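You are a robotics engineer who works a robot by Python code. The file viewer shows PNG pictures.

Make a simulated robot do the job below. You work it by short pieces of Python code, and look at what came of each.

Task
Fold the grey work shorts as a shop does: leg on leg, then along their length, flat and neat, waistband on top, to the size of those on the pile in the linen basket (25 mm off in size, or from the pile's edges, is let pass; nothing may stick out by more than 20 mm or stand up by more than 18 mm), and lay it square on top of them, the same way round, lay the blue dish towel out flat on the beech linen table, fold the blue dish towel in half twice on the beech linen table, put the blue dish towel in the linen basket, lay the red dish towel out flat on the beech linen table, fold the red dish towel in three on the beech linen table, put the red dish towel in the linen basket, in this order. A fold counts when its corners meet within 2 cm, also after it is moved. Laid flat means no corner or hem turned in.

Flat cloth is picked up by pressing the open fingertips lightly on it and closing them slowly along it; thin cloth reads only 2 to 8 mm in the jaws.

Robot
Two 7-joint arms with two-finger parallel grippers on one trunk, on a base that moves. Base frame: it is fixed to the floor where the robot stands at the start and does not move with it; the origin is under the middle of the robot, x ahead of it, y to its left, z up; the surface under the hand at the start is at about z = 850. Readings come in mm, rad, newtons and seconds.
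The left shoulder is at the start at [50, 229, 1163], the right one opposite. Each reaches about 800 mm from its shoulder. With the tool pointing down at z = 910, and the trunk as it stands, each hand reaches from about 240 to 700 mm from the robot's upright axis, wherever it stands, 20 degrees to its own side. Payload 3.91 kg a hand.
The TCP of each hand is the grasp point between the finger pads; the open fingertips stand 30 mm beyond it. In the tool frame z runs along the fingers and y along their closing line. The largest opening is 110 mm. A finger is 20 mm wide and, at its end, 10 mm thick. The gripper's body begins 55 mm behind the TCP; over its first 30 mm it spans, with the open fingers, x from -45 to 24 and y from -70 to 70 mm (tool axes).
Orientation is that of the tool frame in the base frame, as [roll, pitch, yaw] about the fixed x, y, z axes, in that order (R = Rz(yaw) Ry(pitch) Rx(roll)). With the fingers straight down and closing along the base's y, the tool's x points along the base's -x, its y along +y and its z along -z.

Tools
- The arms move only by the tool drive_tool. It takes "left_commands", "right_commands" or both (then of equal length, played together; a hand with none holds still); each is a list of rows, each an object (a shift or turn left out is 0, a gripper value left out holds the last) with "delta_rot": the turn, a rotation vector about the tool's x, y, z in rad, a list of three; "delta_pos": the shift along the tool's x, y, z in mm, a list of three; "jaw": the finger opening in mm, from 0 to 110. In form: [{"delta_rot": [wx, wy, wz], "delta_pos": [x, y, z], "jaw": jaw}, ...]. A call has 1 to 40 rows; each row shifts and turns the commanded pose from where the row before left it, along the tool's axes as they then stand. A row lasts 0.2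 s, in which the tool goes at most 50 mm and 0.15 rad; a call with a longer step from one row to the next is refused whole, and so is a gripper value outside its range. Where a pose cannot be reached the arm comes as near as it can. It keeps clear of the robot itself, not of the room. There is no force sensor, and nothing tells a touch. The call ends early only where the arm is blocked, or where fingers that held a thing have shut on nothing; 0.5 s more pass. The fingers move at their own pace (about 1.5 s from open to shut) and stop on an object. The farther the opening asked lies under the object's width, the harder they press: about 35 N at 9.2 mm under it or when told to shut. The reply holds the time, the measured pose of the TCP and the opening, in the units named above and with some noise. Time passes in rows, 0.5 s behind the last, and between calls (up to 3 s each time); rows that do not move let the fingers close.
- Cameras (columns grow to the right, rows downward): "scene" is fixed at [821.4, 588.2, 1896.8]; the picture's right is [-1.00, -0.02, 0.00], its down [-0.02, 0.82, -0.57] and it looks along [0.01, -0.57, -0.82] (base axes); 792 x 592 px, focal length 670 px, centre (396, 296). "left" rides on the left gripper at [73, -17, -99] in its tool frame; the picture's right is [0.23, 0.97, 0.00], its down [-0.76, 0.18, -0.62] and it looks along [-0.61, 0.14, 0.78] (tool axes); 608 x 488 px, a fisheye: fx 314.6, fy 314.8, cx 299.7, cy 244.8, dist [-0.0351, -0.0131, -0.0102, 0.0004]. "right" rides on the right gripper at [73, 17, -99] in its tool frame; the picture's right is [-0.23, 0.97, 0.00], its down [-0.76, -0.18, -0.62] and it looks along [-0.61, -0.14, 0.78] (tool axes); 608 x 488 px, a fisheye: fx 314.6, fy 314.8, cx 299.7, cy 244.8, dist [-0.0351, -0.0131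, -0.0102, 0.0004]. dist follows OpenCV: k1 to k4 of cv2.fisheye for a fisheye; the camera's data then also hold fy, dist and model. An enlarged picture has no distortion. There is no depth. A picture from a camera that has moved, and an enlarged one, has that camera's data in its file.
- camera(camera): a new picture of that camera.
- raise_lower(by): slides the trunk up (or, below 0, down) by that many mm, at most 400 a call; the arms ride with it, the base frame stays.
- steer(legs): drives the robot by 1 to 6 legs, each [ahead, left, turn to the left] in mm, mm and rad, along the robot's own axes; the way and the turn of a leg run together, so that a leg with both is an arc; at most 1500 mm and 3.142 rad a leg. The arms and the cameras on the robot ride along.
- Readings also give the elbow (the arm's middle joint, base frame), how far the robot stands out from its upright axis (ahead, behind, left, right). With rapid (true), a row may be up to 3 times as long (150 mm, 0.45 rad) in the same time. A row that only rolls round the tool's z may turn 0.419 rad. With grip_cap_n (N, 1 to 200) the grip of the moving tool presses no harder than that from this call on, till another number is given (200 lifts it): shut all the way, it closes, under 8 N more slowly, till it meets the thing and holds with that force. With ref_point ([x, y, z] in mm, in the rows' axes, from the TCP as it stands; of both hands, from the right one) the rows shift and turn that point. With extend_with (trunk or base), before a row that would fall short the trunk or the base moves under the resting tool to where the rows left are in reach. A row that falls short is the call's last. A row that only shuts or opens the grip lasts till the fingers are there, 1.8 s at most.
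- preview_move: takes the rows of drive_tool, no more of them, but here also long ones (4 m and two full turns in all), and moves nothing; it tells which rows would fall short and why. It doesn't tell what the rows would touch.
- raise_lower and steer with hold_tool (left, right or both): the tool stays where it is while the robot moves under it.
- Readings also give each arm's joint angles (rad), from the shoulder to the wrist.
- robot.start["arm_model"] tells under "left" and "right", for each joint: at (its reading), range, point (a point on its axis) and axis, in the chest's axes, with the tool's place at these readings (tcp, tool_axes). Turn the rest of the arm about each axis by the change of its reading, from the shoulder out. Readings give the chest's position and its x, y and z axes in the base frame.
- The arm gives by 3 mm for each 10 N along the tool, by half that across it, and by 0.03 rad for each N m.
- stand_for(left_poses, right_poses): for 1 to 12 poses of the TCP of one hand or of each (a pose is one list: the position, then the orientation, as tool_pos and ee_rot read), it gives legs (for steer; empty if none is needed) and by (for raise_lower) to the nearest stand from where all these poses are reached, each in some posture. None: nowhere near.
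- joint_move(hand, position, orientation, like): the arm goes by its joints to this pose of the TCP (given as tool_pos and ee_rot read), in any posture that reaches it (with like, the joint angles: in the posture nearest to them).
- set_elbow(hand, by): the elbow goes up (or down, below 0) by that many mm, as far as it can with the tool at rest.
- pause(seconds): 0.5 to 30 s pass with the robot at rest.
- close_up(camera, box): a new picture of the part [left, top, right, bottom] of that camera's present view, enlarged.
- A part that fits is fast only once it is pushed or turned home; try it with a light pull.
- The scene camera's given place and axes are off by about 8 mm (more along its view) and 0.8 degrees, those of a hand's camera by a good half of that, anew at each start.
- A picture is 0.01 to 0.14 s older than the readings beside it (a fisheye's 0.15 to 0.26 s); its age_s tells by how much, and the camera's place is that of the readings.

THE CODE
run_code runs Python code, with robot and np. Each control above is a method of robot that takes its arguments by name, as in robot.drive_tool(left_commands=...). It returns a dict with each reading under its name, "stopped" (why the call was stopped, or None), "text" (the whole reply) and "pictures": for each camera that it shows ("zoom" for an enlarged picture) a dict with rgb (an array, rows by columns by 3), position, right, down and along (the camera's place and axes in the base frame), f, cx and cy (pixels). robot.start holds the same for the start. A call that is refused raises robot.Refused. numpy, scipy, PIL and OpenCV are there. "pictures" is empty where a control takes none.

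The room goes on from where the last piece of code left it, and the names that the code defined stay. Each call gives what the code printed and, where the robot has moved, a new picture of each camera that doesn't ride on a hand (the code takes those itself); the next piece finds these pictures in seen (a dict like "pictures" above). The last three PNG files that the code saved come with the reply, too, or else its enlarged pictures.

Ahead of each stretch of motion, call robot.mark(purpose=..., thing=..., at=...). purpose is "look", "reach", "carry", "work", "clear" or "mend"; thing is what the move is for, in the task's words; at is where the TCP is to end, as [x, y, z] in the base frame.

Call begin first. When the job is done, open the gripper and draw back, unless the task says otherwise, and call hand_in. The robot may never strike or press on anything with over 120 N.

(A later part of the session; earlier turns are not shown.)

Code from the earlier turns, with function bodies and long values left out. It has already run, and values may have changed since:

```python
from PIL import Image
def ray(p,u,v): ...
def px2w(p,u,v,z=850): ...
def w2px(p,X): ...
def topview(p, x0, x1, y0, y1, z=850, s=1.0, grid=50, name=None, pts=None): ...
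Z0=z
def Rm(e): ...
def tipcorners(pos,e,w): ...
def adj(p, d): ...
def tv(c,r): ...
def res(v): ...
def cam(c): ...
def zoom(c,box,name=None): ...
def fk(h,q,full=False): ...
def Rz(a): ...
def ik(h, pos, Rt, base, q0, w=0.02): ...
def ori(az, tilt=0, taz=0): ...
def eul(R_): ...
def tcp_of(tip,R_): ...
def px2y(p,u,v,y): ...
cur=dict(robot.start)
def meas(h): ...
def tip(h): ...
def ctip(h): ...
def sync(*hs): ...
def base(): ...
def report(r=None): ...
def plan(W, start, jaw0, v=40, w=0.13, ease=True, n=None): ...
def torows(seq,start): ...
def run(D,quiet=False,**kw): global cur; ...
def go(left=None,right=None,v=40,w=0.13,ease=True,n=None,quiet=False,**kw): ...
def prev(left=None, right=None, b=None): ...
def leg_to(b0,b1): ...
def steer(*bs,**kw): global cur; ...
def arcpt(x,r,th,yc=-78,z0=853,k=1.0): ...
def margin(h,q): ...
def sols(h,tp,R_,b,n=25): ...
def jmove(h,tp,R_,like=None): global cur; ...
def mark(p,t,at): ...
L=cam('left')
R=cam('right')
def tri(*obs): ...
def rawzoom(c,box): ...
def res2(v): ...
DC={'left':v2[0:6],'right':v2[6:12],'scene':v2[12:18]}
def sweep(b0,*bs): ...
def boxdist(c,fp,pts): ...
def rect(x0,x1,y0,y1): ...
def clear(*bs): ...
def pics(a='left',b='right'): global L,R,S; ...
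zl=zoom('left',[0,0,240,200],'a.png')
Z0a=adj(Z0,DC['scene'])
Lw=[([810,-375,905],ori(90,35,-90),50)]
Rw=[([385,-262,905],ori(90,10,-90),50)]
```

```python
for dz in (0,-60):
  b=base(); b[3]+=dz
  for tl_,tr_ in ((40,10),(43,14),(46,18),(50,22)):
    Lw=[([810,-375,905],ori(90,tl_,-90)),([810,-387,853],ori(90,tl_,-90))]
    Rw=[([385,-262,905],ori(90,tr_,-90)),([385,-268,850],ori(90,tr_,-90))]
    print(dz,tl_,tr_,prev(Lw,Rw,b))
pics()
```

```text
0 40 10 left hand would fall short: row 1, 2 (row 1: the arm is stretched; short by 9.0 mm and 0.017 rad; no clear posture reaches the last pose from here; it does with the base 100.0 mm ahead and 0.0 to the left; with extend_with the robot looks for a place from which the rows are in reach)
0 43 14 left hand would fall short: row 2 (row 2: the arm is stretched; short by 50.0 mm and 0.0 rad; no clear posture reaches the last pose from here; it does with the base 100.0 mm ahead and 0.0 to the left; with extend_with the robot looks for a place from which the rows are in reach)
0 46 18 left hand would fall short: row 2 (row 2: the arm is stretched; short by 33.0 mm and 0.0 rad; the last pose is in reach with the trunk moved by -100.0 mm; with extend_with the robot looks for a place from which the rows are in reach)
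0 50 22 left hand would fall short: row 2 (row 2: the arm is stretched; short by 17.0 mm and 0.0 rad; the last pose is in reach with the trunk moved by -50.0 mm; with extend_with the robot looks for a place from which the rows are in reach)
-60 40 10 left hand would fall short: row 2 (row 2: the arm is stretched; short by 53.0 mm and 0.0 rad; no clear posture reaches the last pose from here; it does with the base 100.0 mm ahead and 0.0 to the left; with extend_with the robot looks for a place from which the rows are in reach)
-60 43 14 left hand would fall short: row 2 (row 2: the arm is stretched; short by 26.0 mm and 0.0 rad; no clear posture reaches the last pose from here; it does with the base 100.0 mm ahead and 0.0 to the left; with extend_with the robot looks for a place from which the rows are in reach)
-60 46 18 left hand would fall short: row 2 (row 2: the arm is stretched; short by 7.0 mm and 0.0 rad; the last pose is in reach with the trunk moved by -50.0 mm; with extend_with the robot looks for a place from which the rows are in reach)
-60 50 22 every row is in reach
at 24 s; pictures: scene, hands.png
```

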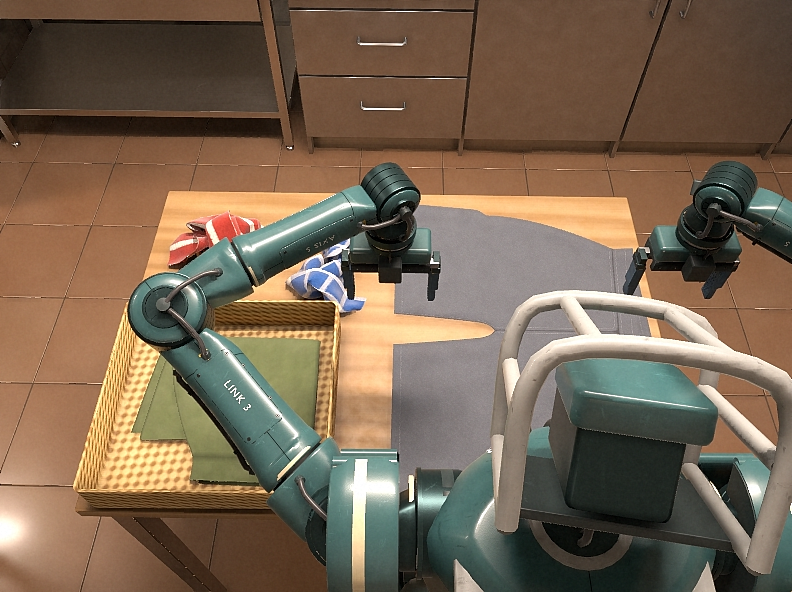

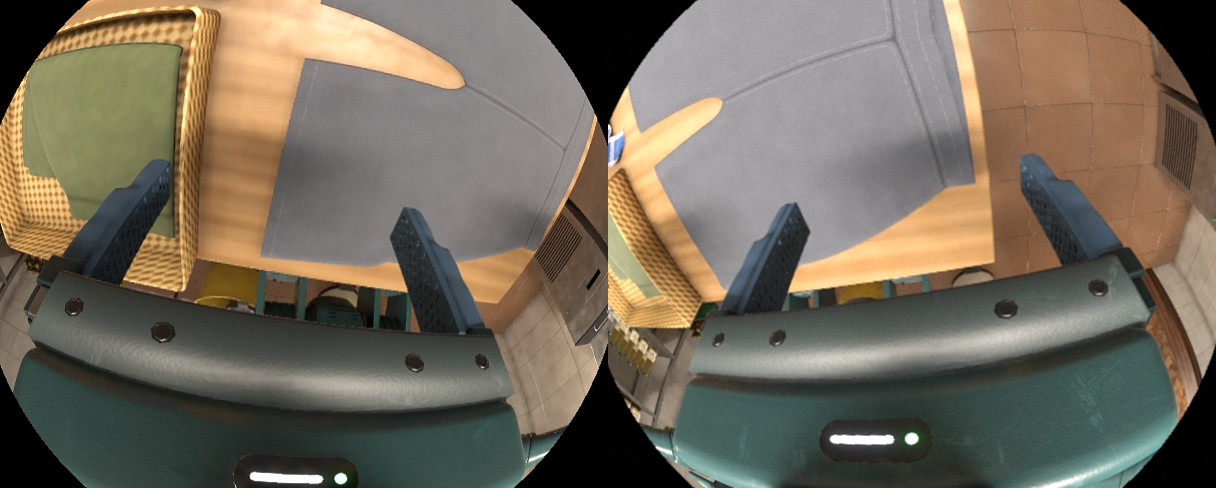

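```python
mark('reach','grey work shorts',[810,-368,880])
steer((700,378,-92))
```

```text
left tip [ 869.6  -40.  1080.2] err [0. 0. 0.] rot 0.0 w 109.9 q [2.053, 0.808, -1.731, 1.864, -1.199, 1.656, 1.044]
right tip [ 449.7  -28.7 1080.4] err [0. 0. 0.] rot 0.0 w 109.9 q [2.014, 0.911, -1.682, 1.868, -1.241, 1.723, 0.965]
base [ 690.8  385.   -91.6 1163.4] t 28.2 stopped stopped in leg 1: the robot was blocked (the scanner: something stands in the base's way); the commanded pose is now the measured one
[520.0, 300.0, 500.0, 530.0]
time_s: 28.2
left_tool_pos: [869.7, -39.9, 1110.2]
left_ee_rot: [3.138, -0.002, -1.6]
left_gripper_width: 109.9
left_joint angles: [2.053, 0.808, -1.731, 1.864, -1.199, 1.656, 1.044]
left_elbow: [1123.1, 118.8, 1265.9]
right_tool_pos: [449.7, -28.8, 1110.4]
right_ee_rot: [3.14, 0.002, -1.597]
right_gripper_width: 109.9
right_joint angles: [2.014, 0.911, -1.682, 1.868, -1.241, 1.723, 0.965]
right_elbow: [222.9, 160.8, 1248.9]
trunk travel left (down, up): [-383.0, 120.0]
robot x, y, heading: [691.2, 382.4, -1.595]
stands out: [520.0, 300.0, 500.0, 530.0]
chest position: [690.8, 385.0, 1163.4]
chest axes: [[-0.0271, -0.9996, 0.0], [0.9996, -0.0271, 0.0], [0.0, 0.0, 1.0]]
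stopped in leg 1: the robot was blocked (the scanner: something stands in the base's way); the commanded pose is now the measured one
at 28 s; pictures: scene
```

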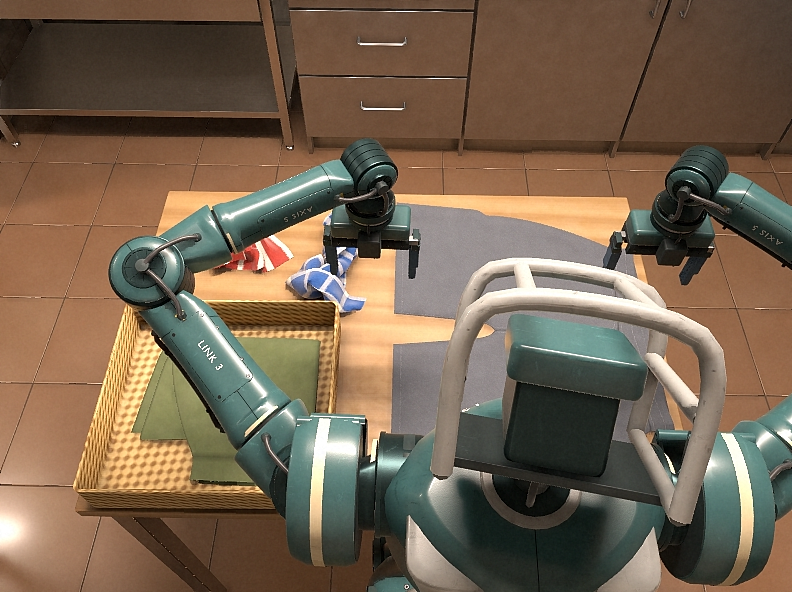

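```python
for tl_,tr_ in ((34,8),(37,12),(40,15),(43,18)):
    Lw=[([810,-375,905],ori(90,tl_,-90)),([810,-387,853],ori(90,tl_,-90))]
    Rw=[([385,-262,905],ori(90,tr_,-90)),([385,-268,848],ori(90,tr_,-90))]
    print(tl_,tr_,prev(Lw,Rw))
```

```text
34 8 left hand would fall short: row 2 (row 2: the arm is stretched; short by 9.0 mm and 0.0 rad; the last pose is in reach with the trunk moved by -50.0 mm; with extend_with the robot looks for a place from which the rows are in reach)
37 12 every row is in reach
40 15 every row is in reach
43 18 every row is in reach
at 28 s; pictures: scene
```

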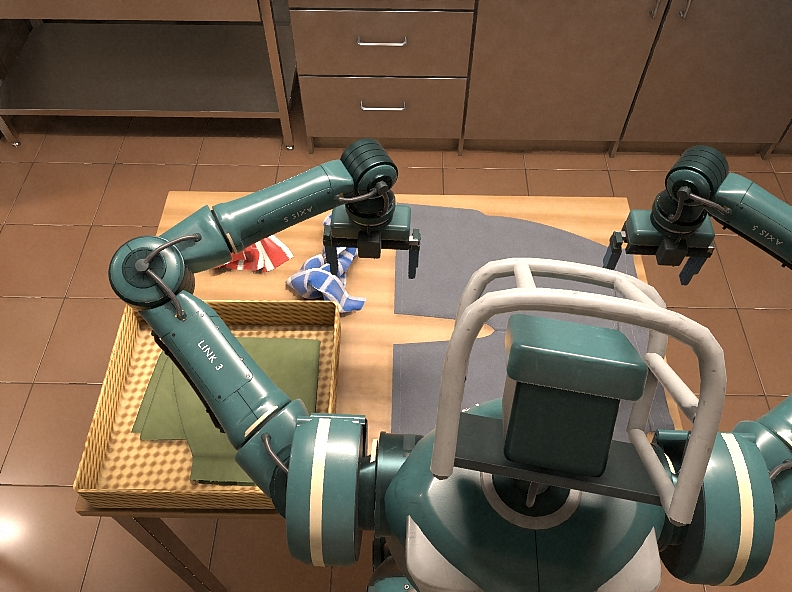

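```python
OL=ori(90,38,-90);OR_=ori(90,12,-90)
mark('reach','grey work shorts',tcp_of([806,-387,855],OL))
go(left=[([806,-385,895],OL,48)],right=[([390,-266,890],OR_,48)])
pics()
def ftview(h,name,z=855,half=70,s=4,p=None):
    p=p or cam(h); t=tip(h); R_=meas(h)[1]; w=cur[h+'_gripper_width']
    pts=[t+R_@np.array([sx,sy*(w/2+d),0]) for sx in(-10,10) for sy in(-1,1) for d in(0,10)]
    return topview(p,t[0]-half,t[0]+half,t[1]-half,t[1]+half,z=z,s=s,grid=20,name=name,pts=pts)
Image.fromarray(np.hstack([ftview('left',None),ftview('right',None)])).save('a.png')
```

```text
left tip [ 805.7 -384.3  894.4] err [-0.3  0.7 -0.6] rot 0.4 w 46.7 q [1.478, 0.103, -1.827, 0.564, -1.805, 0.794, 0.686]
right tip [ 389.7 -266.3  890. ] err [-0.3 -0.3  0. ] rot 0.2 w 46.9 q [1.55, 0.522, -1.77, 0.874, -1.515, 1.203, 0.335]
base [ 690.7  385.   -91.6 1163.9] t 31.2 stopped None
at 31 s; pictures: scene, hands.png, a.png
```

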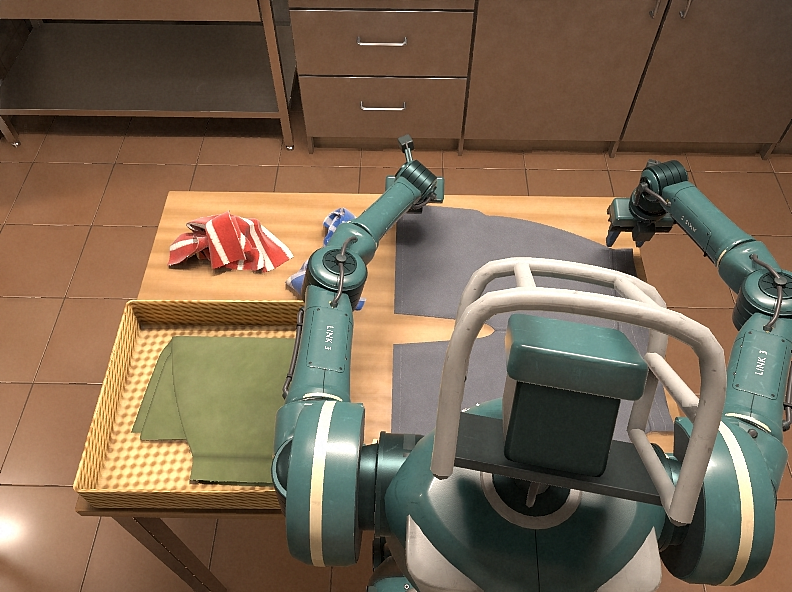

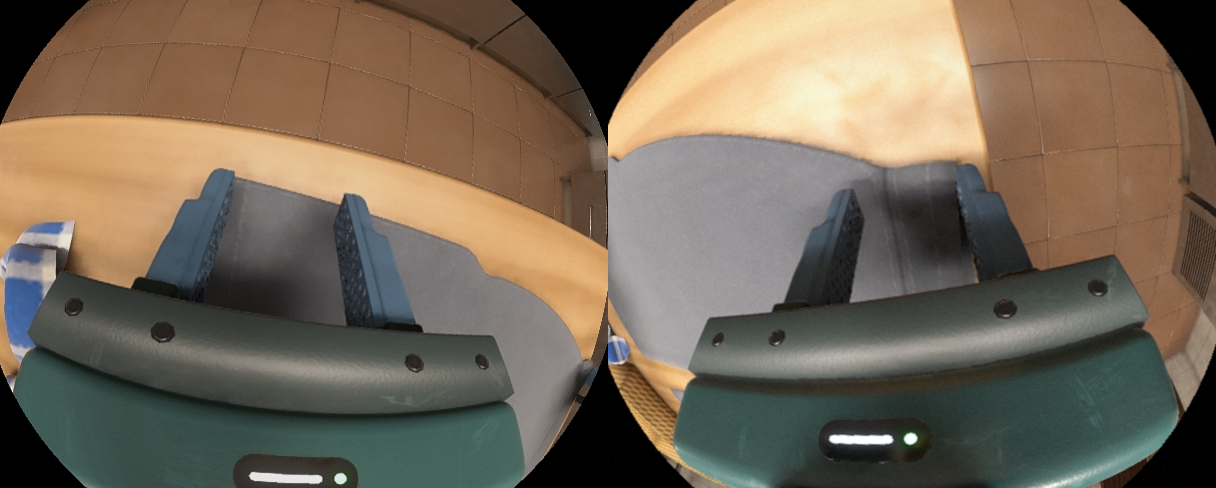

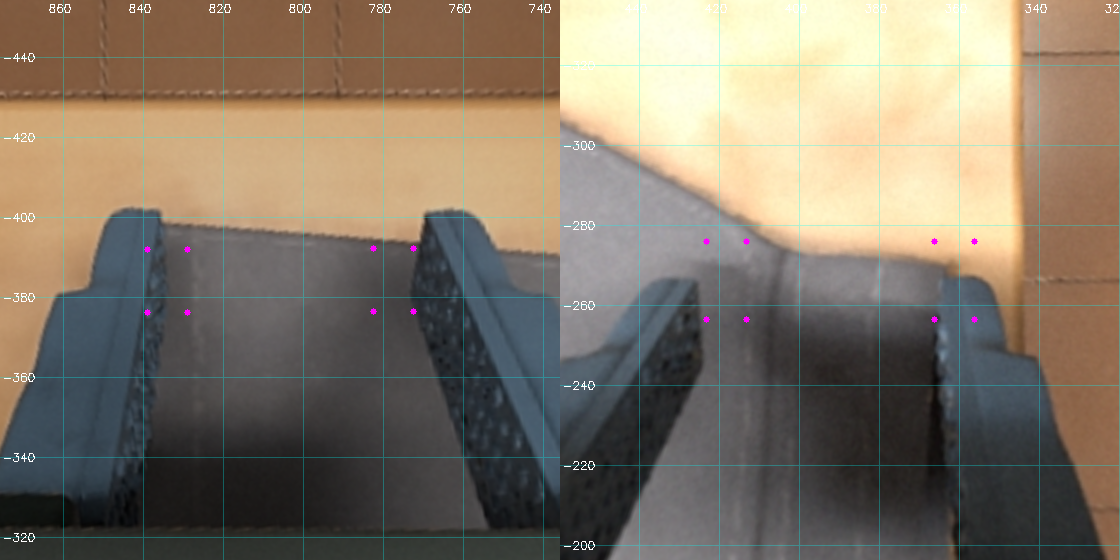

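```python
go(left=[([808,-389,866],OL),([808,-389,856],OL)],right=[([393,-264,862],OR_),([393,-264,852],OR_)],v=14)
def hz(name='hands.png',box={'left':[160,110,440,330],'right':[170,110,450,330]}):
    Image.fromarray(np.hstack([rawzoom(h,box[h])['rgb'] for h in ('left','right')])).save(name)
hz()
```

```text
left tip [ 807.9 -389.   862.8] err [-0.1 -0.   6.8] rot 0.7 w 46.7 q [1.391, 0.014, -1.801, 0.36, -1.773, 0.717, 0.574]
right tip [ 392.9 -264.4  858.7] err [-0.1 -0.4  6.7] rot 0.6 w 46.7 q [1.492, 0.506, -1.777, 0.857, -1.538, 1.136, 0.344]
base [ 691.1  387.4  -91.5 1164.1] t 32.5 stopped None
at 32 s; pictures: scene, hands.png
```

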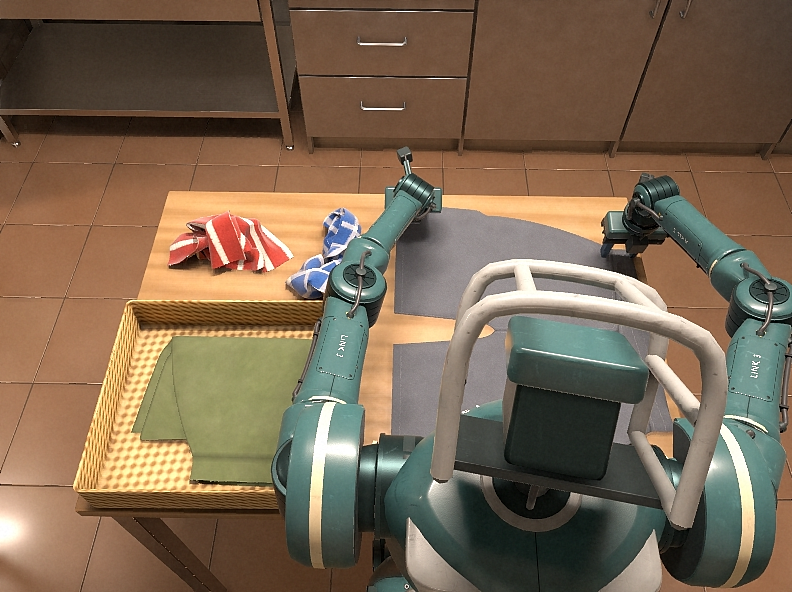

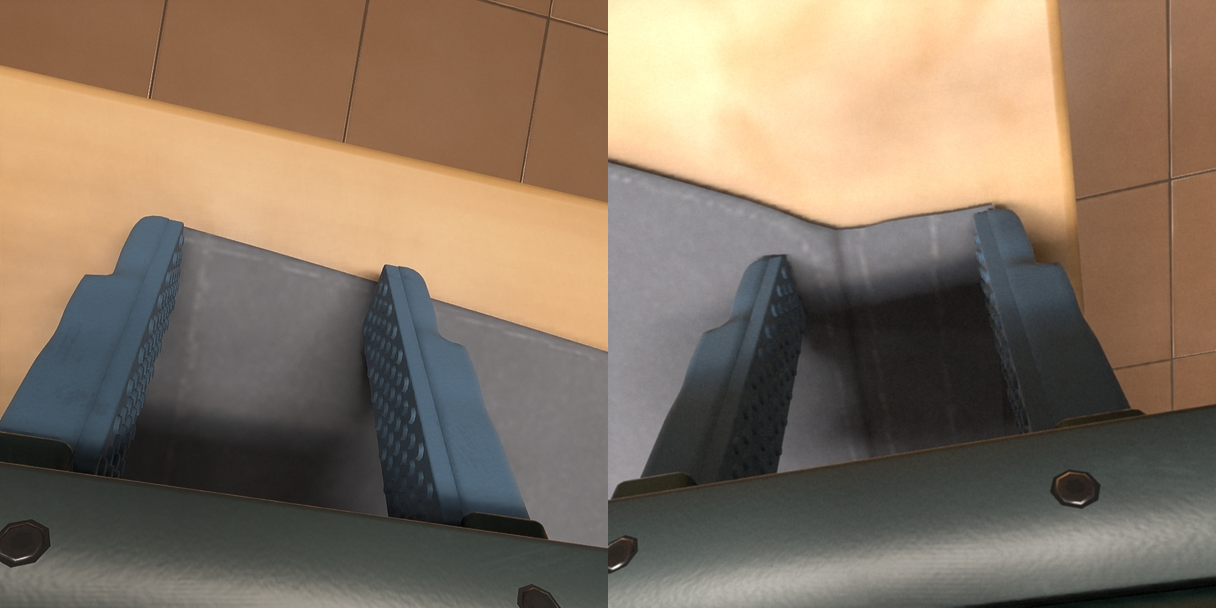

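```python
mark('work','grey work shorts',tcp_of([790,-389,859],OL))
go(left=[([806,-389,859.5],OL,44),([788,-389,859.5],OL,6),([787,-389,859.5],OL,0)],right=[([395,-264,855.5],OR_,44),([412,-264,855.5],OR_,6),([413,-264,855.5],OR_,0)],v=2.5,ease=False)
hz()
```

```text
left tip [ 788.5 -389.1  862.7] err [ 1.5 -0.1  3.2] rot 0.5 w 3.7 q [1.375, -0.082, -1.778, 0.223, -1.745, 0.723, 0.511]
right tip [ 412.2 -264.3  859.2] err [-0.8 -0.3  3.7] rot 0.5 w 3.0 q [1.499, 0.483, -1.782, 0.885, -1.552, 1.141, 0.396]
base [ 691.1  386.2  -91.6 1163.9] t 35.0 stopped None
at 35 s; pictures: scene, hands.png
```

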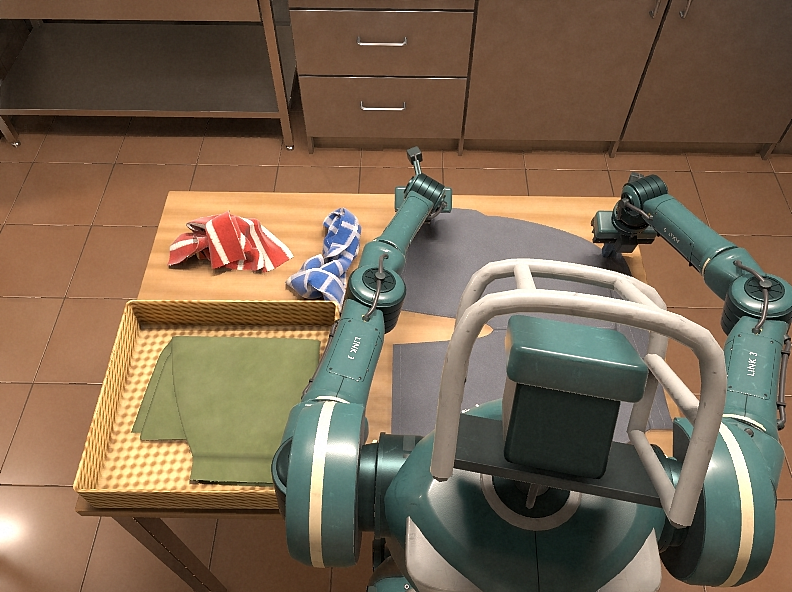

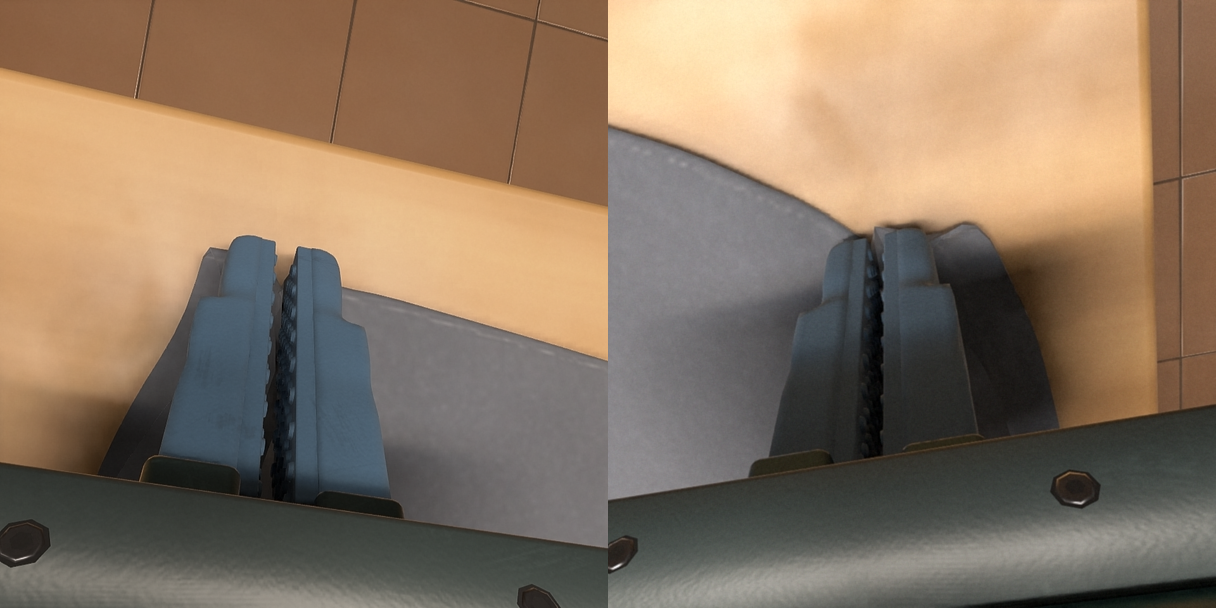

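```python
YC=-79
def arcs(ths,tl,tr,rl=300,rr=180):
    Lw=[(arcpt(788,rl,t,YC,862),ori(90,a,-90)) for t,a in zip(ths,tl)]
    Rw=[(arcpt(412,rr,t,YC,859),ori(90,a,-90)) for t,a in zip(ths,tr)]
    return Lw,Rw
Lw,Rw=arcs([8,20,35,50,65,80,90],[39,42,46,50,54,58,60],[15,22,30,38,46,52,55])
print(prev(Lw,Rw))
mark('work','grey work shorts',tcp_of(*Lw[-1]))
go(left=Lw,right=Rw,v=32)
pics()
```

```text
every row is in reach
left tip [ 788.1  -78.8 1161.3] err [ 0.1  0.2 -0.7] rot 0.2 w 3.7 q [2.262, 0.648, -1.801, 2.34, -2.086, 1.485, 1.766]
right tip [ 412.   -78.7 1038.5] err [-0.   0.3 -0.5] rot 0.2 w 3.0 q [1.778, 1.356, -1.784, 2.45, -2.463, 1.134, 1.297]
base [ 690.6  385.   -91.6 1162.7] t 38.9 stopped None
at 40 s; pictures: scene, hands.png
```

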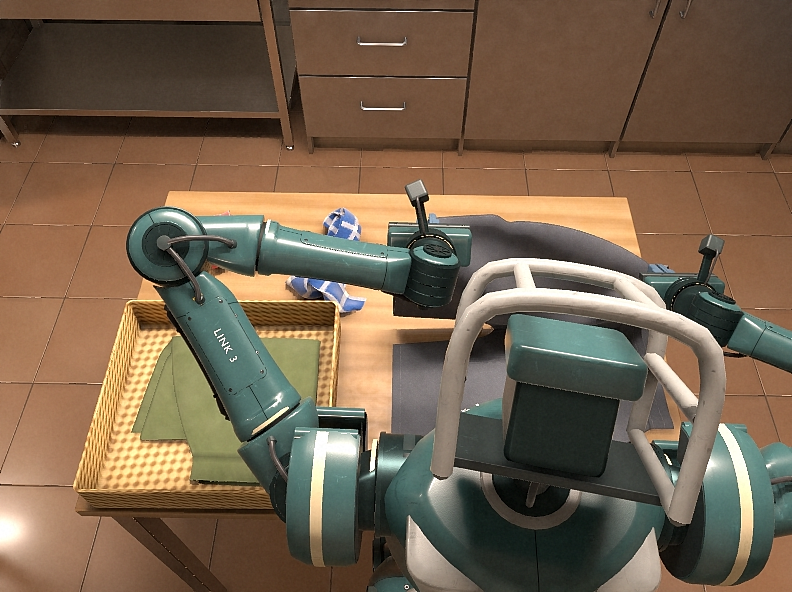

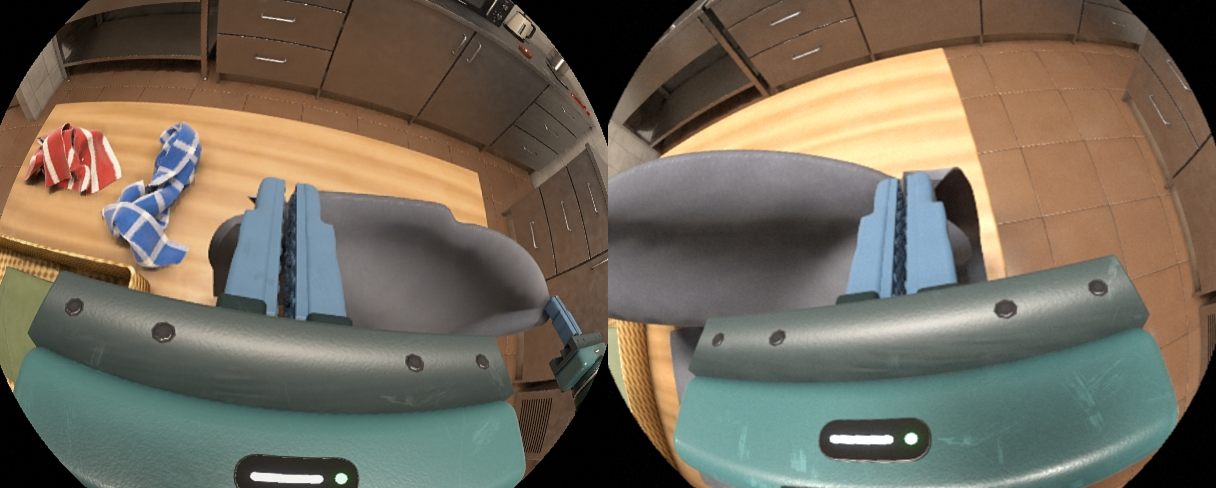

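```python
for b in [(620,690,-90),(620,720,-90)]:
    Lw,Rw=arcs([90,110,130,150,165,174],[60,66,72,80,85,88],[55,60,64,68,70,70],rl=292,rr=174)
    print(b,prev(Lw,Rw,b))
```

```text
(620, 690, -90) left hand would fall short: row 4, 5, 6 (row 4: joint 3, 5 at its end (1 is at the shoulder); short by 78.0 mm and 0.105 rad; another posture of the arm reaches the last pose; with extend_with the robot looks for a place from which the rows are in reach)
right hand would fall short: row 4, 5, 6 (row 4: joint 5 at its end (1 is at the shoulder); short by 48.0 mm and 0.052 rad; another posture of the arm reaches the last pose; with extend_with the robot looks for a place from which the rows are in reach)
(620, 720, -90) left hand would fall short: row 4, 5, 6 (row 4: joint 3, 5 at its end (1 is at the shoulder); short by 75.0 mm and 0.105 rad; another posture of the arm reaches the last pose; with extend_with the robot looks for a place from which the rows are in reach)
right hand would fall short: row 4, 5, 6 (row 4: joint 5 at its end (1 is at the shoulder); short by 40.0 mm and 0.035 rad; another posture of the arm reaches the last pose; with extend_with the robot looks for a place from which the rows are in reach)
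at 40 s; pictures: scene
```

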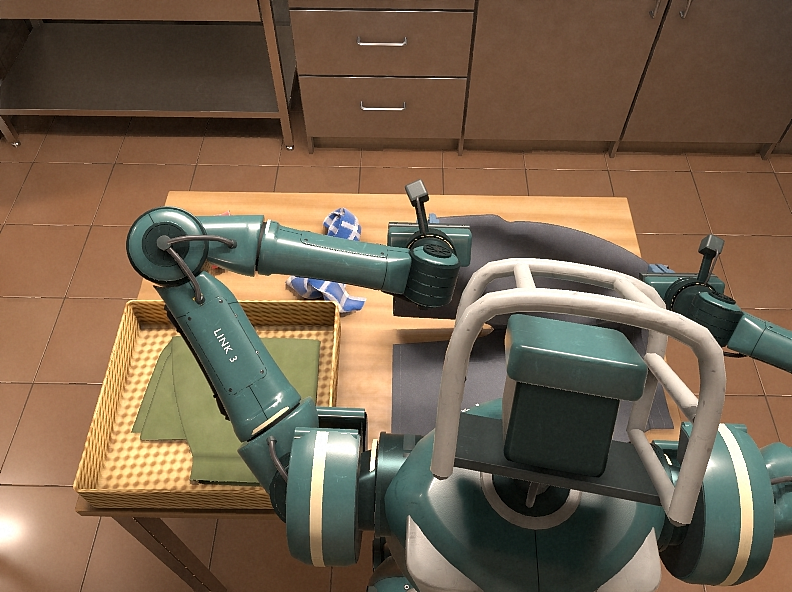

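```python
import re
def short(t): return re.sub(r'; (another|no clear|the last|with extend|it does)[^\n]*','',t).replace('\n',' | ')
for b in [(600,700,-90,1163),(600,700,-90,1063),(600,740,-90,1063),(600,700,-90,1000)]:
  for te in (60,70,80):
    Lw,Rw=arcs([90,110,130,150,165,174],np.linspace(60,te,6),np.linspace(55,min(te,68),6),rl=285,rr=168)
    print(b,te,short(prev(Lw,Rw,b)))
```

```text
(600, 700, -90, 1163) 60 left hand would fall short: row 5, 6 (row 5: joint 3, 5 at its end (1 is at the shoulder); short by 26.0 mm and 0.017 rad | right hand would fall short: row 5, 6 (row 5: joint 5 at its end (1 is at the shoulder); short by 9.0 mm and 0.0 rad
(600, 700, -90, 1163) 70 left hand would fall short: row 4, 5, 6 (row 4: joint 3, 5 at its end (1 is at the shoulder); short by 7.0 mm and 0.017 rad | right hand would fall short: row 4, 5, 6 (row 4: joint 5 at its end (1 is at the shoulder); short by 8.0 mm and 0.0 rad
(600, 700, -90, 1163) 80 left hand would fall short: row 4, 5, 6 (row 4: joint 3, 5 at its end (1 is at the shoulder); short by 51.0 mm and 0.035 rad | right hand would fall short: row 4, 5, 6 (row 4: joint 5 at its end (1 is at the shoulder); short by 8.0 mm and 0.0 rad
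(600, 700, -90, 1063) 60 every row is in reach
(600, 700, -90, 1063) 70 left hand would fall short: row 6 (row 6: joint 3, 5 at its end (1 is at the shoulder); short by 45.0 mm and 0.035 rad | right hand would fall short: row 6 (row 6: joint 5 at its end (1 is at the shoulder); short by 23.0 mm and 0.035 rad
(600, 700, -90, 1063) 80 left hand would fall short: row 5, 6 (row 5: joint 3, 5 at its end (1 is at the shoulder); short by 48.0 mm and 0.052 rad | right hand would fall short: row 6 (row 6: joint 5 at its end (1 is at the shoulder); short by 23.0 mm and 0.035 rad
(600, 740, -90, 1063) 60 every row is in reach
(600, 740, -90, 1063) 70 left hand would fall short: row 6 (row 6: joint 5 at its end (1 is at the shoulder); short by 44.0 mm and 0.035 rad | right hand would fall short: row 6 (row 6: joint 5 at its end (1 is at the shoulder); short by 16.0 mm and 0.035 rad
(600, 740, -90, 1063) 80 left hand would fall short: row 5, 6 (row 5: joint 3, 5 at its end (1 is at the shoulder); short by 46.0 mm and 0.052 rad | right hand would fall short: row 6 (row 6: joint 5 at its end (1 is at the shoulder); short by 16.0 mm and 0.035 rad
(600, 700, -90, 1000) 60 every row is in reach
(600, 700, -90, 1000) 70 every row is in reach
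(600, 700, -90, 1000) 80 left hand would fall short: row 6 (row 6: joint 3, 5 at its end (1 is at the shoulder); short by 48.0 mm and 0.07 rad
at 40 s; pictures: scene
```

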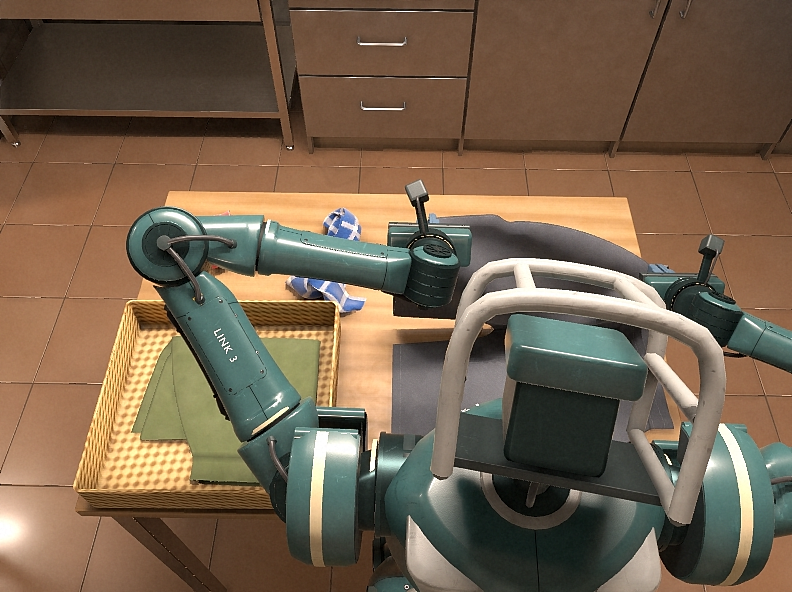

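```python
def lift(by,**kw):
    global cur
    cur=robot.raise_lower(by=by,**kw); sync(); report(); print(cur['stands out'],cur['trunk travel left (down, up)'])
mark('work','grey work shorts',[788,170,900])
steer((600,680,-90),hold_tool='both')
Lw,Rw=arcs([105,120,132],[60,62,63],[56,58,60],rl=294,rr=175)
t=prev(Lw,Rw);print(t)
if 'every row' in t and not cur['stopped']:
    go(left=Lw,right=Rw,v=32)
    lift(-150,hold_tool='both')
pics()
```

```text
left tip [ 791.4  -81.3 1162.1] err [0. 0. 0.] rot 0.0 w 3.7 q [1.943, 0.473, -1.878, 1.171, -2.023, 0.815, 0.977]
right tip [ 415.7  -85.3 1038.8] err [0. 0. 0.] rot 0.0 w 3.0 q [1.689, 0.489, -1.785, 1.175, -2.203, 0.796, 1.033]
base [ 596.4  675.5  -89.4 1163.2] t 47.2 stopped None
[770.0, 300.0, 420.0, 430.0]
every row is in reach
left tip [ 788.   117.6 1079.6] err [ 0.  -0.1 -0.9] rot 0.2 w 3.7 q [1.957, 0.894, -1.958, 2.185, -2.56, 1.168, 1.593]
right tip [411.5  37.8 988.8] err [-0.5 -0.3 -0.2] rot 0.3 w 3.0 q [1.602, 0.782, -1.82, 1.836, -2.697, 1.023, 1.522]
base [ 595.9  675.   -89.4 1164.9] t 49.7 stopped None
left tip [ 788.   117.1 1081.1] err [0. 0. 0.] rot 0.0 w 3.7 q [2.251, 0.86, -1.801, 2.021, -2.077, 1.211, 1.279]
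right tip [411.8  38.2 990. ] err [0. 0. 0.] rot 0.0 w 3.0 q [1.897, 0.785, -1.712, 1.819, -2.29, 1.129, 1.25]
base [ 596.1  675.   -89.4 1014.3] t 52.6 stopped None
[640.0, 300.0, 520.0, 500.0] [-233.0, 270.0]
at 53 s; pictures: scene, hands.png
```

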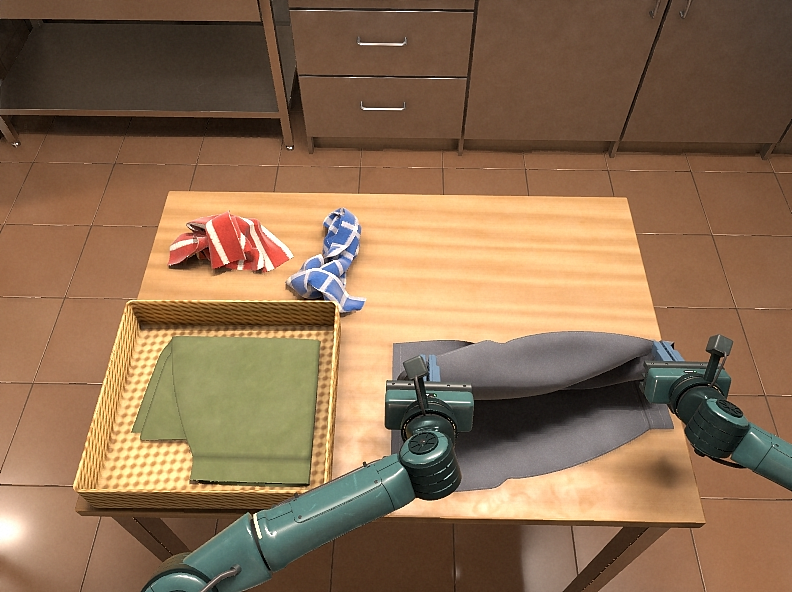

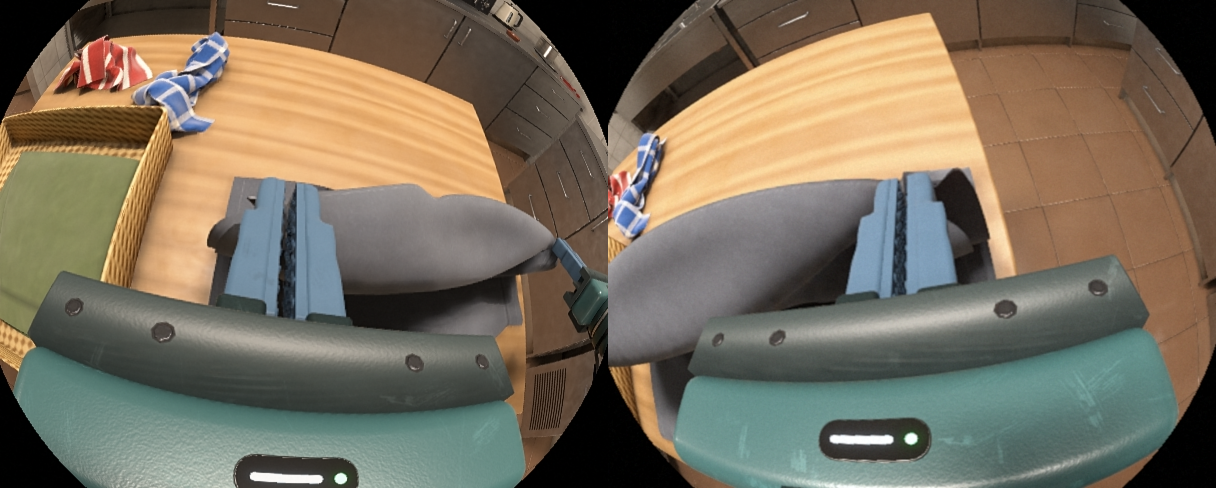

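```python
zoom('scene',[380,300,700,520],'a.png'); zoom('left',[190,140,608,370],'b.png'); zoom('right',[0,130,420,380],'c.png');
```

```text
at 53 s; pictures: a.png, b.png, c.png
```

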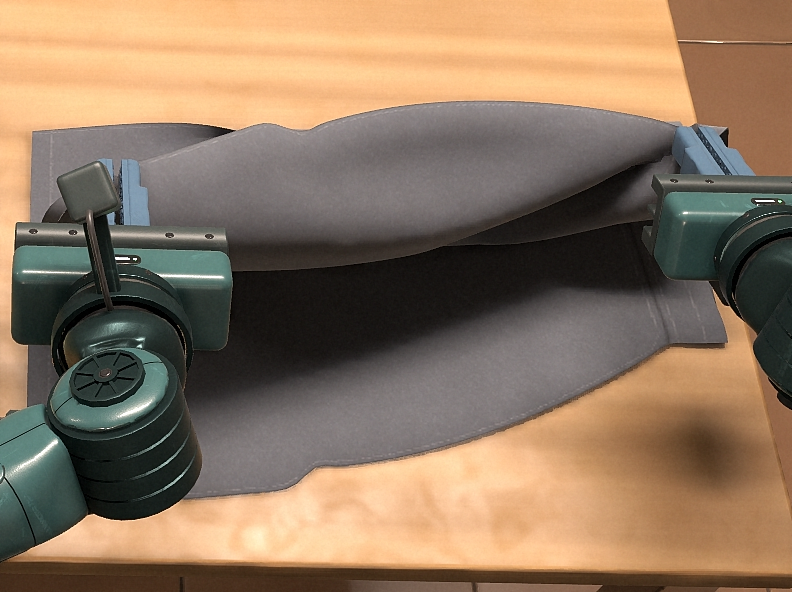

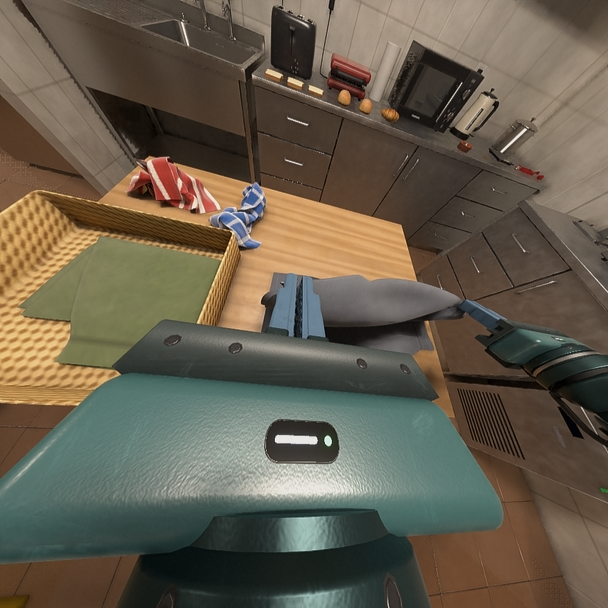

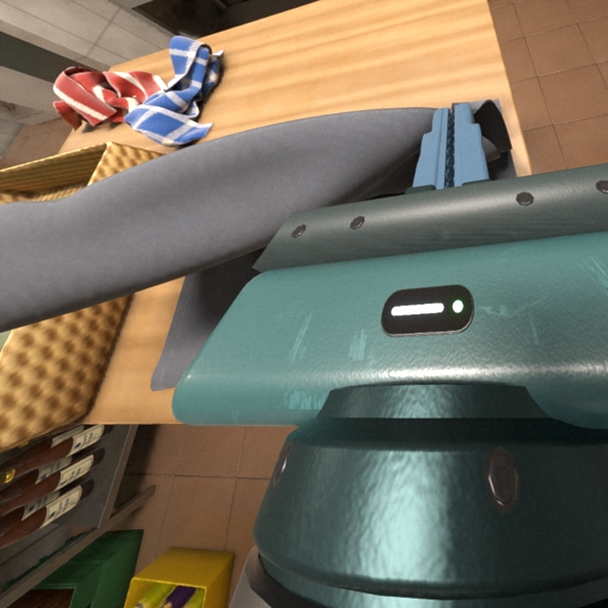

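```python
for tl_,tr_ in ((75,72),(80,76),(85,80)):
    Lw,Rw=arcs([145,158,168],np.linspace(63,tl_,4)[1:],np.linspace(60,tr_,4)[1:],rl=288,rr=172)
    print(tl_,[q[0].round(0) for q in (Lw[-1],Rw[-1])],short(prev(Lw,Rw)))
    b=base();b[3]-=80; print('  lower',short(prev(Lw,Rw,b)))
```

```text
75 [array([788., 203., 922.]), array([412.,  89., 895.])] left hand would fall short: row 3 (row 3: joint 4 at its end (1 is at the shoulder); short by 30.0 mm and 0.035 rad | right hand would fall short: row 3 (row 3: joint 5 at its end (1 is at the shoulder); short by 11.0 mm and 0.017 rad
  lower left hand would fall short: row 3 (row 3: joint 4 at its end (1 is at the shoulder); short by 10.0 mm and 0.017 rad
80 [array([788., 203., 922.]), array([412.,  89., 895.])] left hand would fall short: row 3 (row 3: joint 4, 5 at its end (1 is at the shoulder); short by 41.0 mm and 0.087 rad | right hand would fall short: row 3 (row 3: joint 5 at its end (1 is at the shoulder); short by 24.0 mm and 0.07 rad
  lower left hand would fall short: row 3 (row 3: joint 4 at its end (1 is at the shoulder); short by 24.0 mm and 0.052 rad
85 [array([788., 203., 922.]), array([412.,  89., 895.])] left hand would fall short: row 3 (row 3: joint 3, 4, 5 at its end (1 is at the shoulder); short by 52.0 mm and 0.122 rad | right hand would fall short: row 2, 3 (row 2: joint 5 at its end (1 is at the shoulder); short by 4.0 mm and 0.017 rad
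  lower left hand would fall short: row 3 (row 3: joint 4 at its end (1 is at the shoulder); short by 34.0 mm and 0.087 rad | right hand would fall short: row 3 (row 3: joint 5 at its end (1 is at the shoulder); short by 6.0 mm and 0.017 rad
at 53 s; pictures: scene
```

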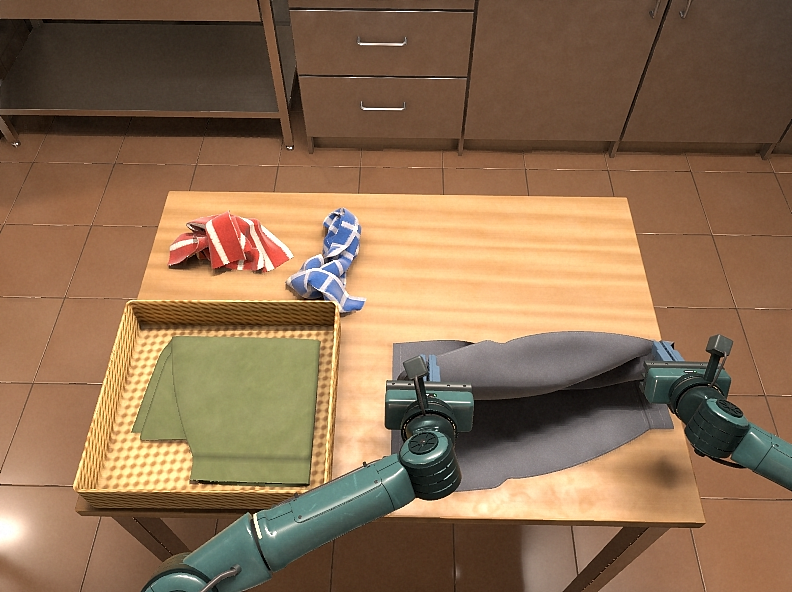

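```python
for tl_,tr_ in ((70,70),(68,68),(66,66),(63,64)):
    Lw,Rw=arcs([145,158,168],[72,72,tl_],[68,70,tr_],rl=286,rr=172)
    t=prev(Lw,Rw); print(tl_,short(t))
    if 'every row' in t: break
go(left=Lw,right=Rw,v=28)
pics(); zoom('scene',[380,300,700,520],'a.png');
```

```text
70 left hand would fall short: row 3 (row 3: joint 4 at its end (1 is at the shoulder); short by 11.0 mm and 0.0 rad
68 every row is in reach
left tip [787.9 199.5 919. ] err [-0.1 -1.3 -2.5] rot 0.1 w 3.7 q [1.955, 0.979, -2.032, 2.51, -2.773, 1.389, 1.768]
right tip [412.5  88.7 893.6] err [ 0.5 -0.6 -1.2] rot 0.2 w 3.0 q [1.669, 0.888, -1.815, 2.112, -2.829, 1.194, 1.616]
base [ 595.9  675.3  -89.4 1013.3] t 55.1 stopped None
at 55 s; pictures: scene, hands.png, a.png
```

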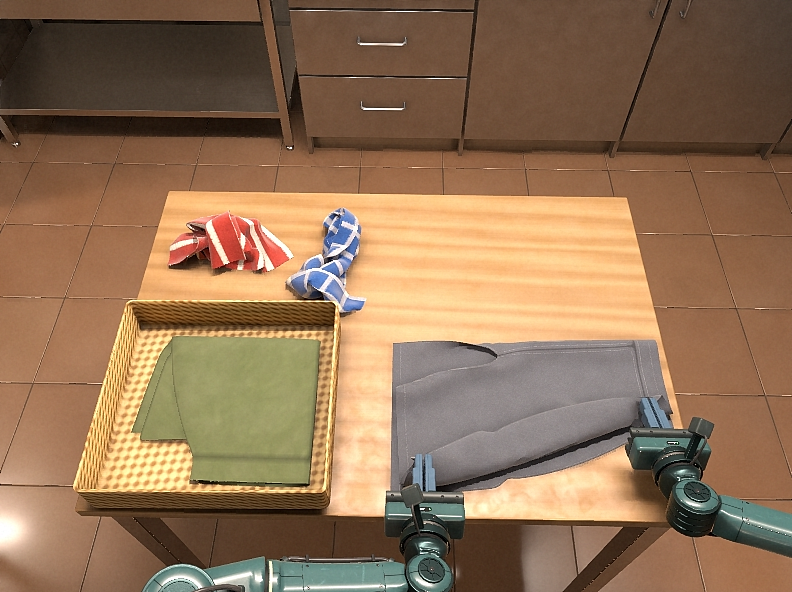

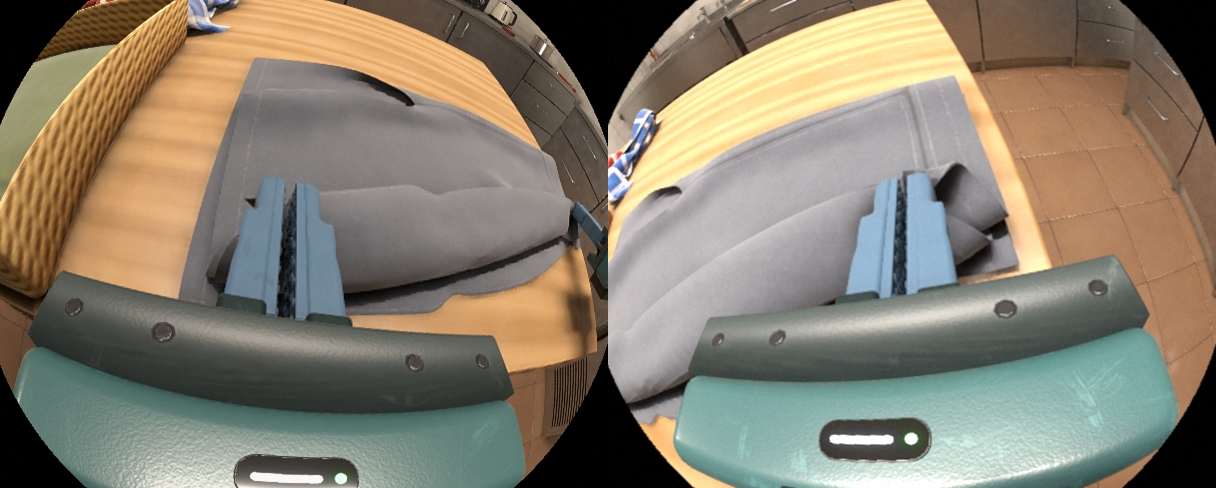

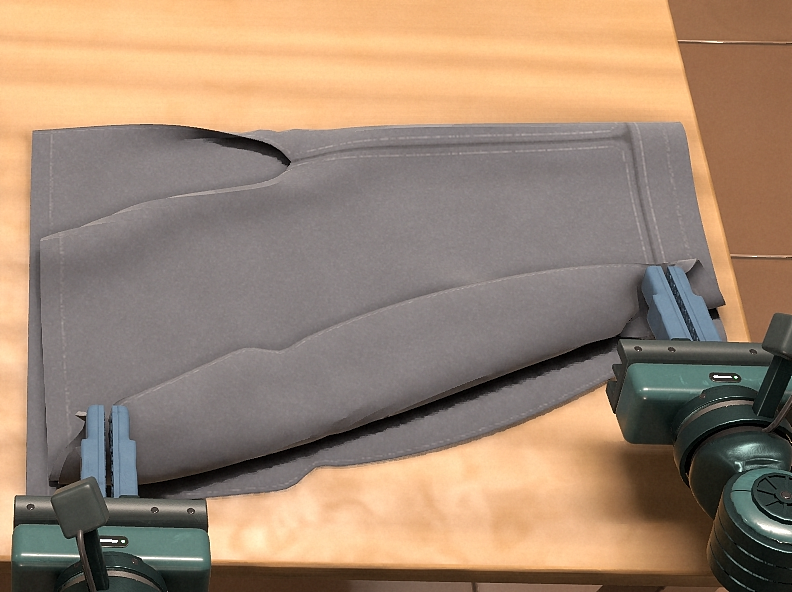

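```python
z=zoom('scene',[380,300,700,520]); topview(z,330,870,-120,280,z=862,s=2,name='a.png')
print('inner hem top',tri((z,41,238),(L,238,104)),'crotch',tri((z,291,162),(L,414,104),(R,72,192)))
print('notch',tri((z,278,350),(L,441,196)))
print('inner hem bottom',px2w(z,33,131,856))
```

```text
inner hem top (array([833.8,  43.5, 855.5]), array([5.8, 5.8])) crotch (array([652.7, -14.2, 867.6]), array([4.1, 3.5, 3.9]))
notch (array([670.5, 138.1, 886.1]), array([0.4, 0.4]))
inner hem bottom [835.457 -46.375 856.   ]
at 55 s; pictures: a.png
```

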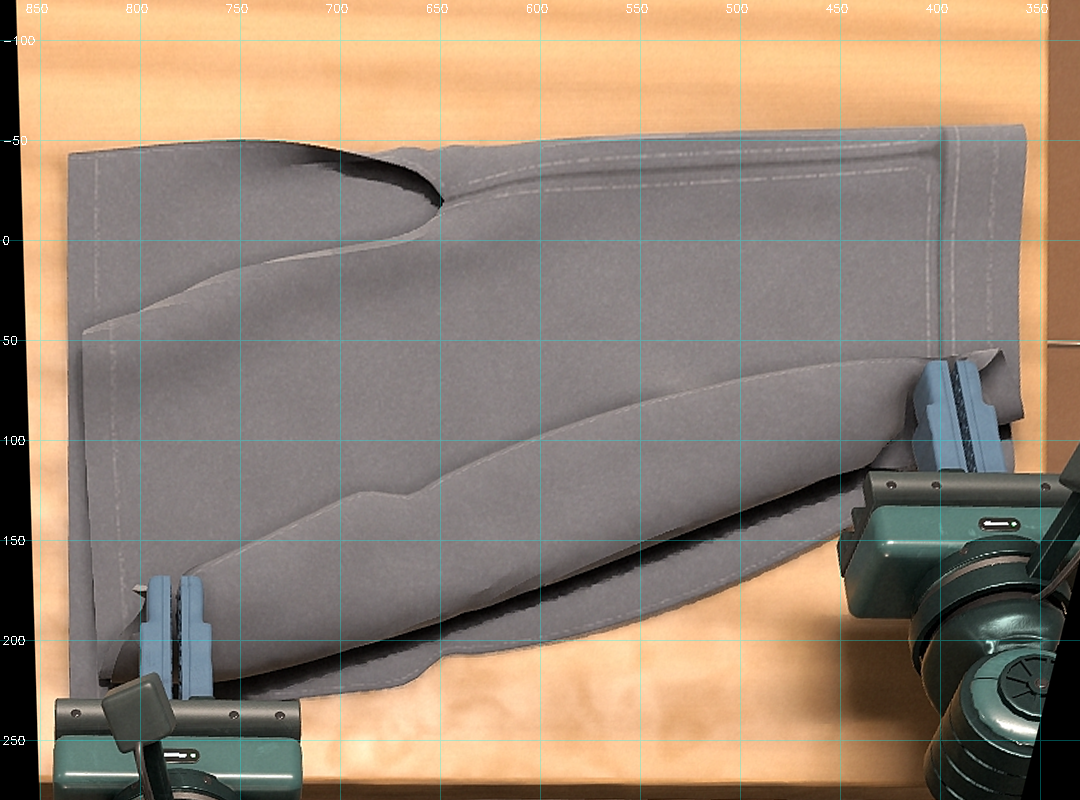

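```python
def spiral(spec):
    return [(arcpt(790,a[1],a[0],YC,862),ori(90,a[3],-90)) for a in spec],[(arcpt(412,a[2],a[0],YC,859),ori(90,a[4],-90)) for a in spec]
up=[(150,265,162,72,70),(128,272,166,72,70),(104,288,173,72,70)]
dn=[(125,264,163,74,72),(145,234,151,75,72),(161,208,140,75,71)]
Lw,Rw=spiral(up+dn); t=prev(Lw,Rw); print(t)
if 'every row' in t:
    mark('mend','grey work shorts',tcp_of(*Lw[-1]))
    go(left=Lw,right=Rw,v=28)
    pics(); z=zoom('scene',[380,300,700,520]); topview(z,330,870,-120,280,z=862,s=2,name='a.png')
```

```text
left hand would fall short: row 6 (row 6: joint 3, 5 at its end (1 is at the shoulder); short by 13.0 mm and 0.017 rad; another posture of the arm reaches the last pose; with extend_with the robot looks for a place from which the rows are in reach)
at 55 s; pictures: scene
```

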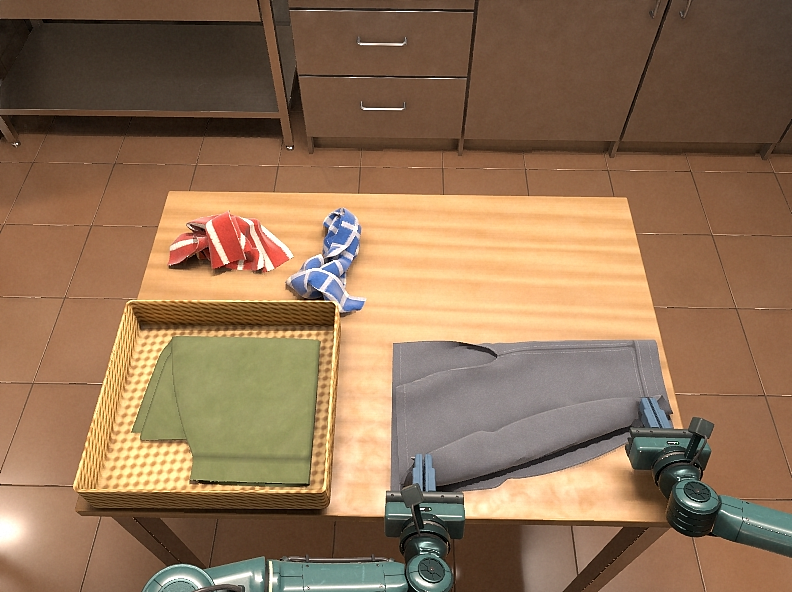

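```python
dn=[(125,264,163,75,74),(145,234,151,75,74)]
Lw,Rw=spiral(up+dn); t=prev(Lw,Rw); print(t)
if 'every row' in t:
    mark('mend','grey work shorts',tcp_of(*Lw[-1]))
    go(left=Lw,right=Rw,v=28)
    pics(); z=zoom('scene',[380,280,700,520]); topview(z,330,870,-120,280,z=862,s=2,name='a.png')
```

```text
every row is in reach
left tip [790.3 113.  995.2] err [ 0.3  0.3 -1. ] rot 0.2 w 3.7 q [2.021, 0.918, -1.934, 2.222, -2.704, 1.203, 1.642]
right tip [412.2  44.2 944.4] err [ 0.2 -0.5 -1.2] rot 0.3 w 3.0 q [1.714, 0.843, -1.768, 1.972, -2.836, 1.11, 1.573]
base [ 595.9  675.3  -89.4 1013.1] t 59.8 stopped None
at 60 s; pictures: scene, hands.png, a.png
```

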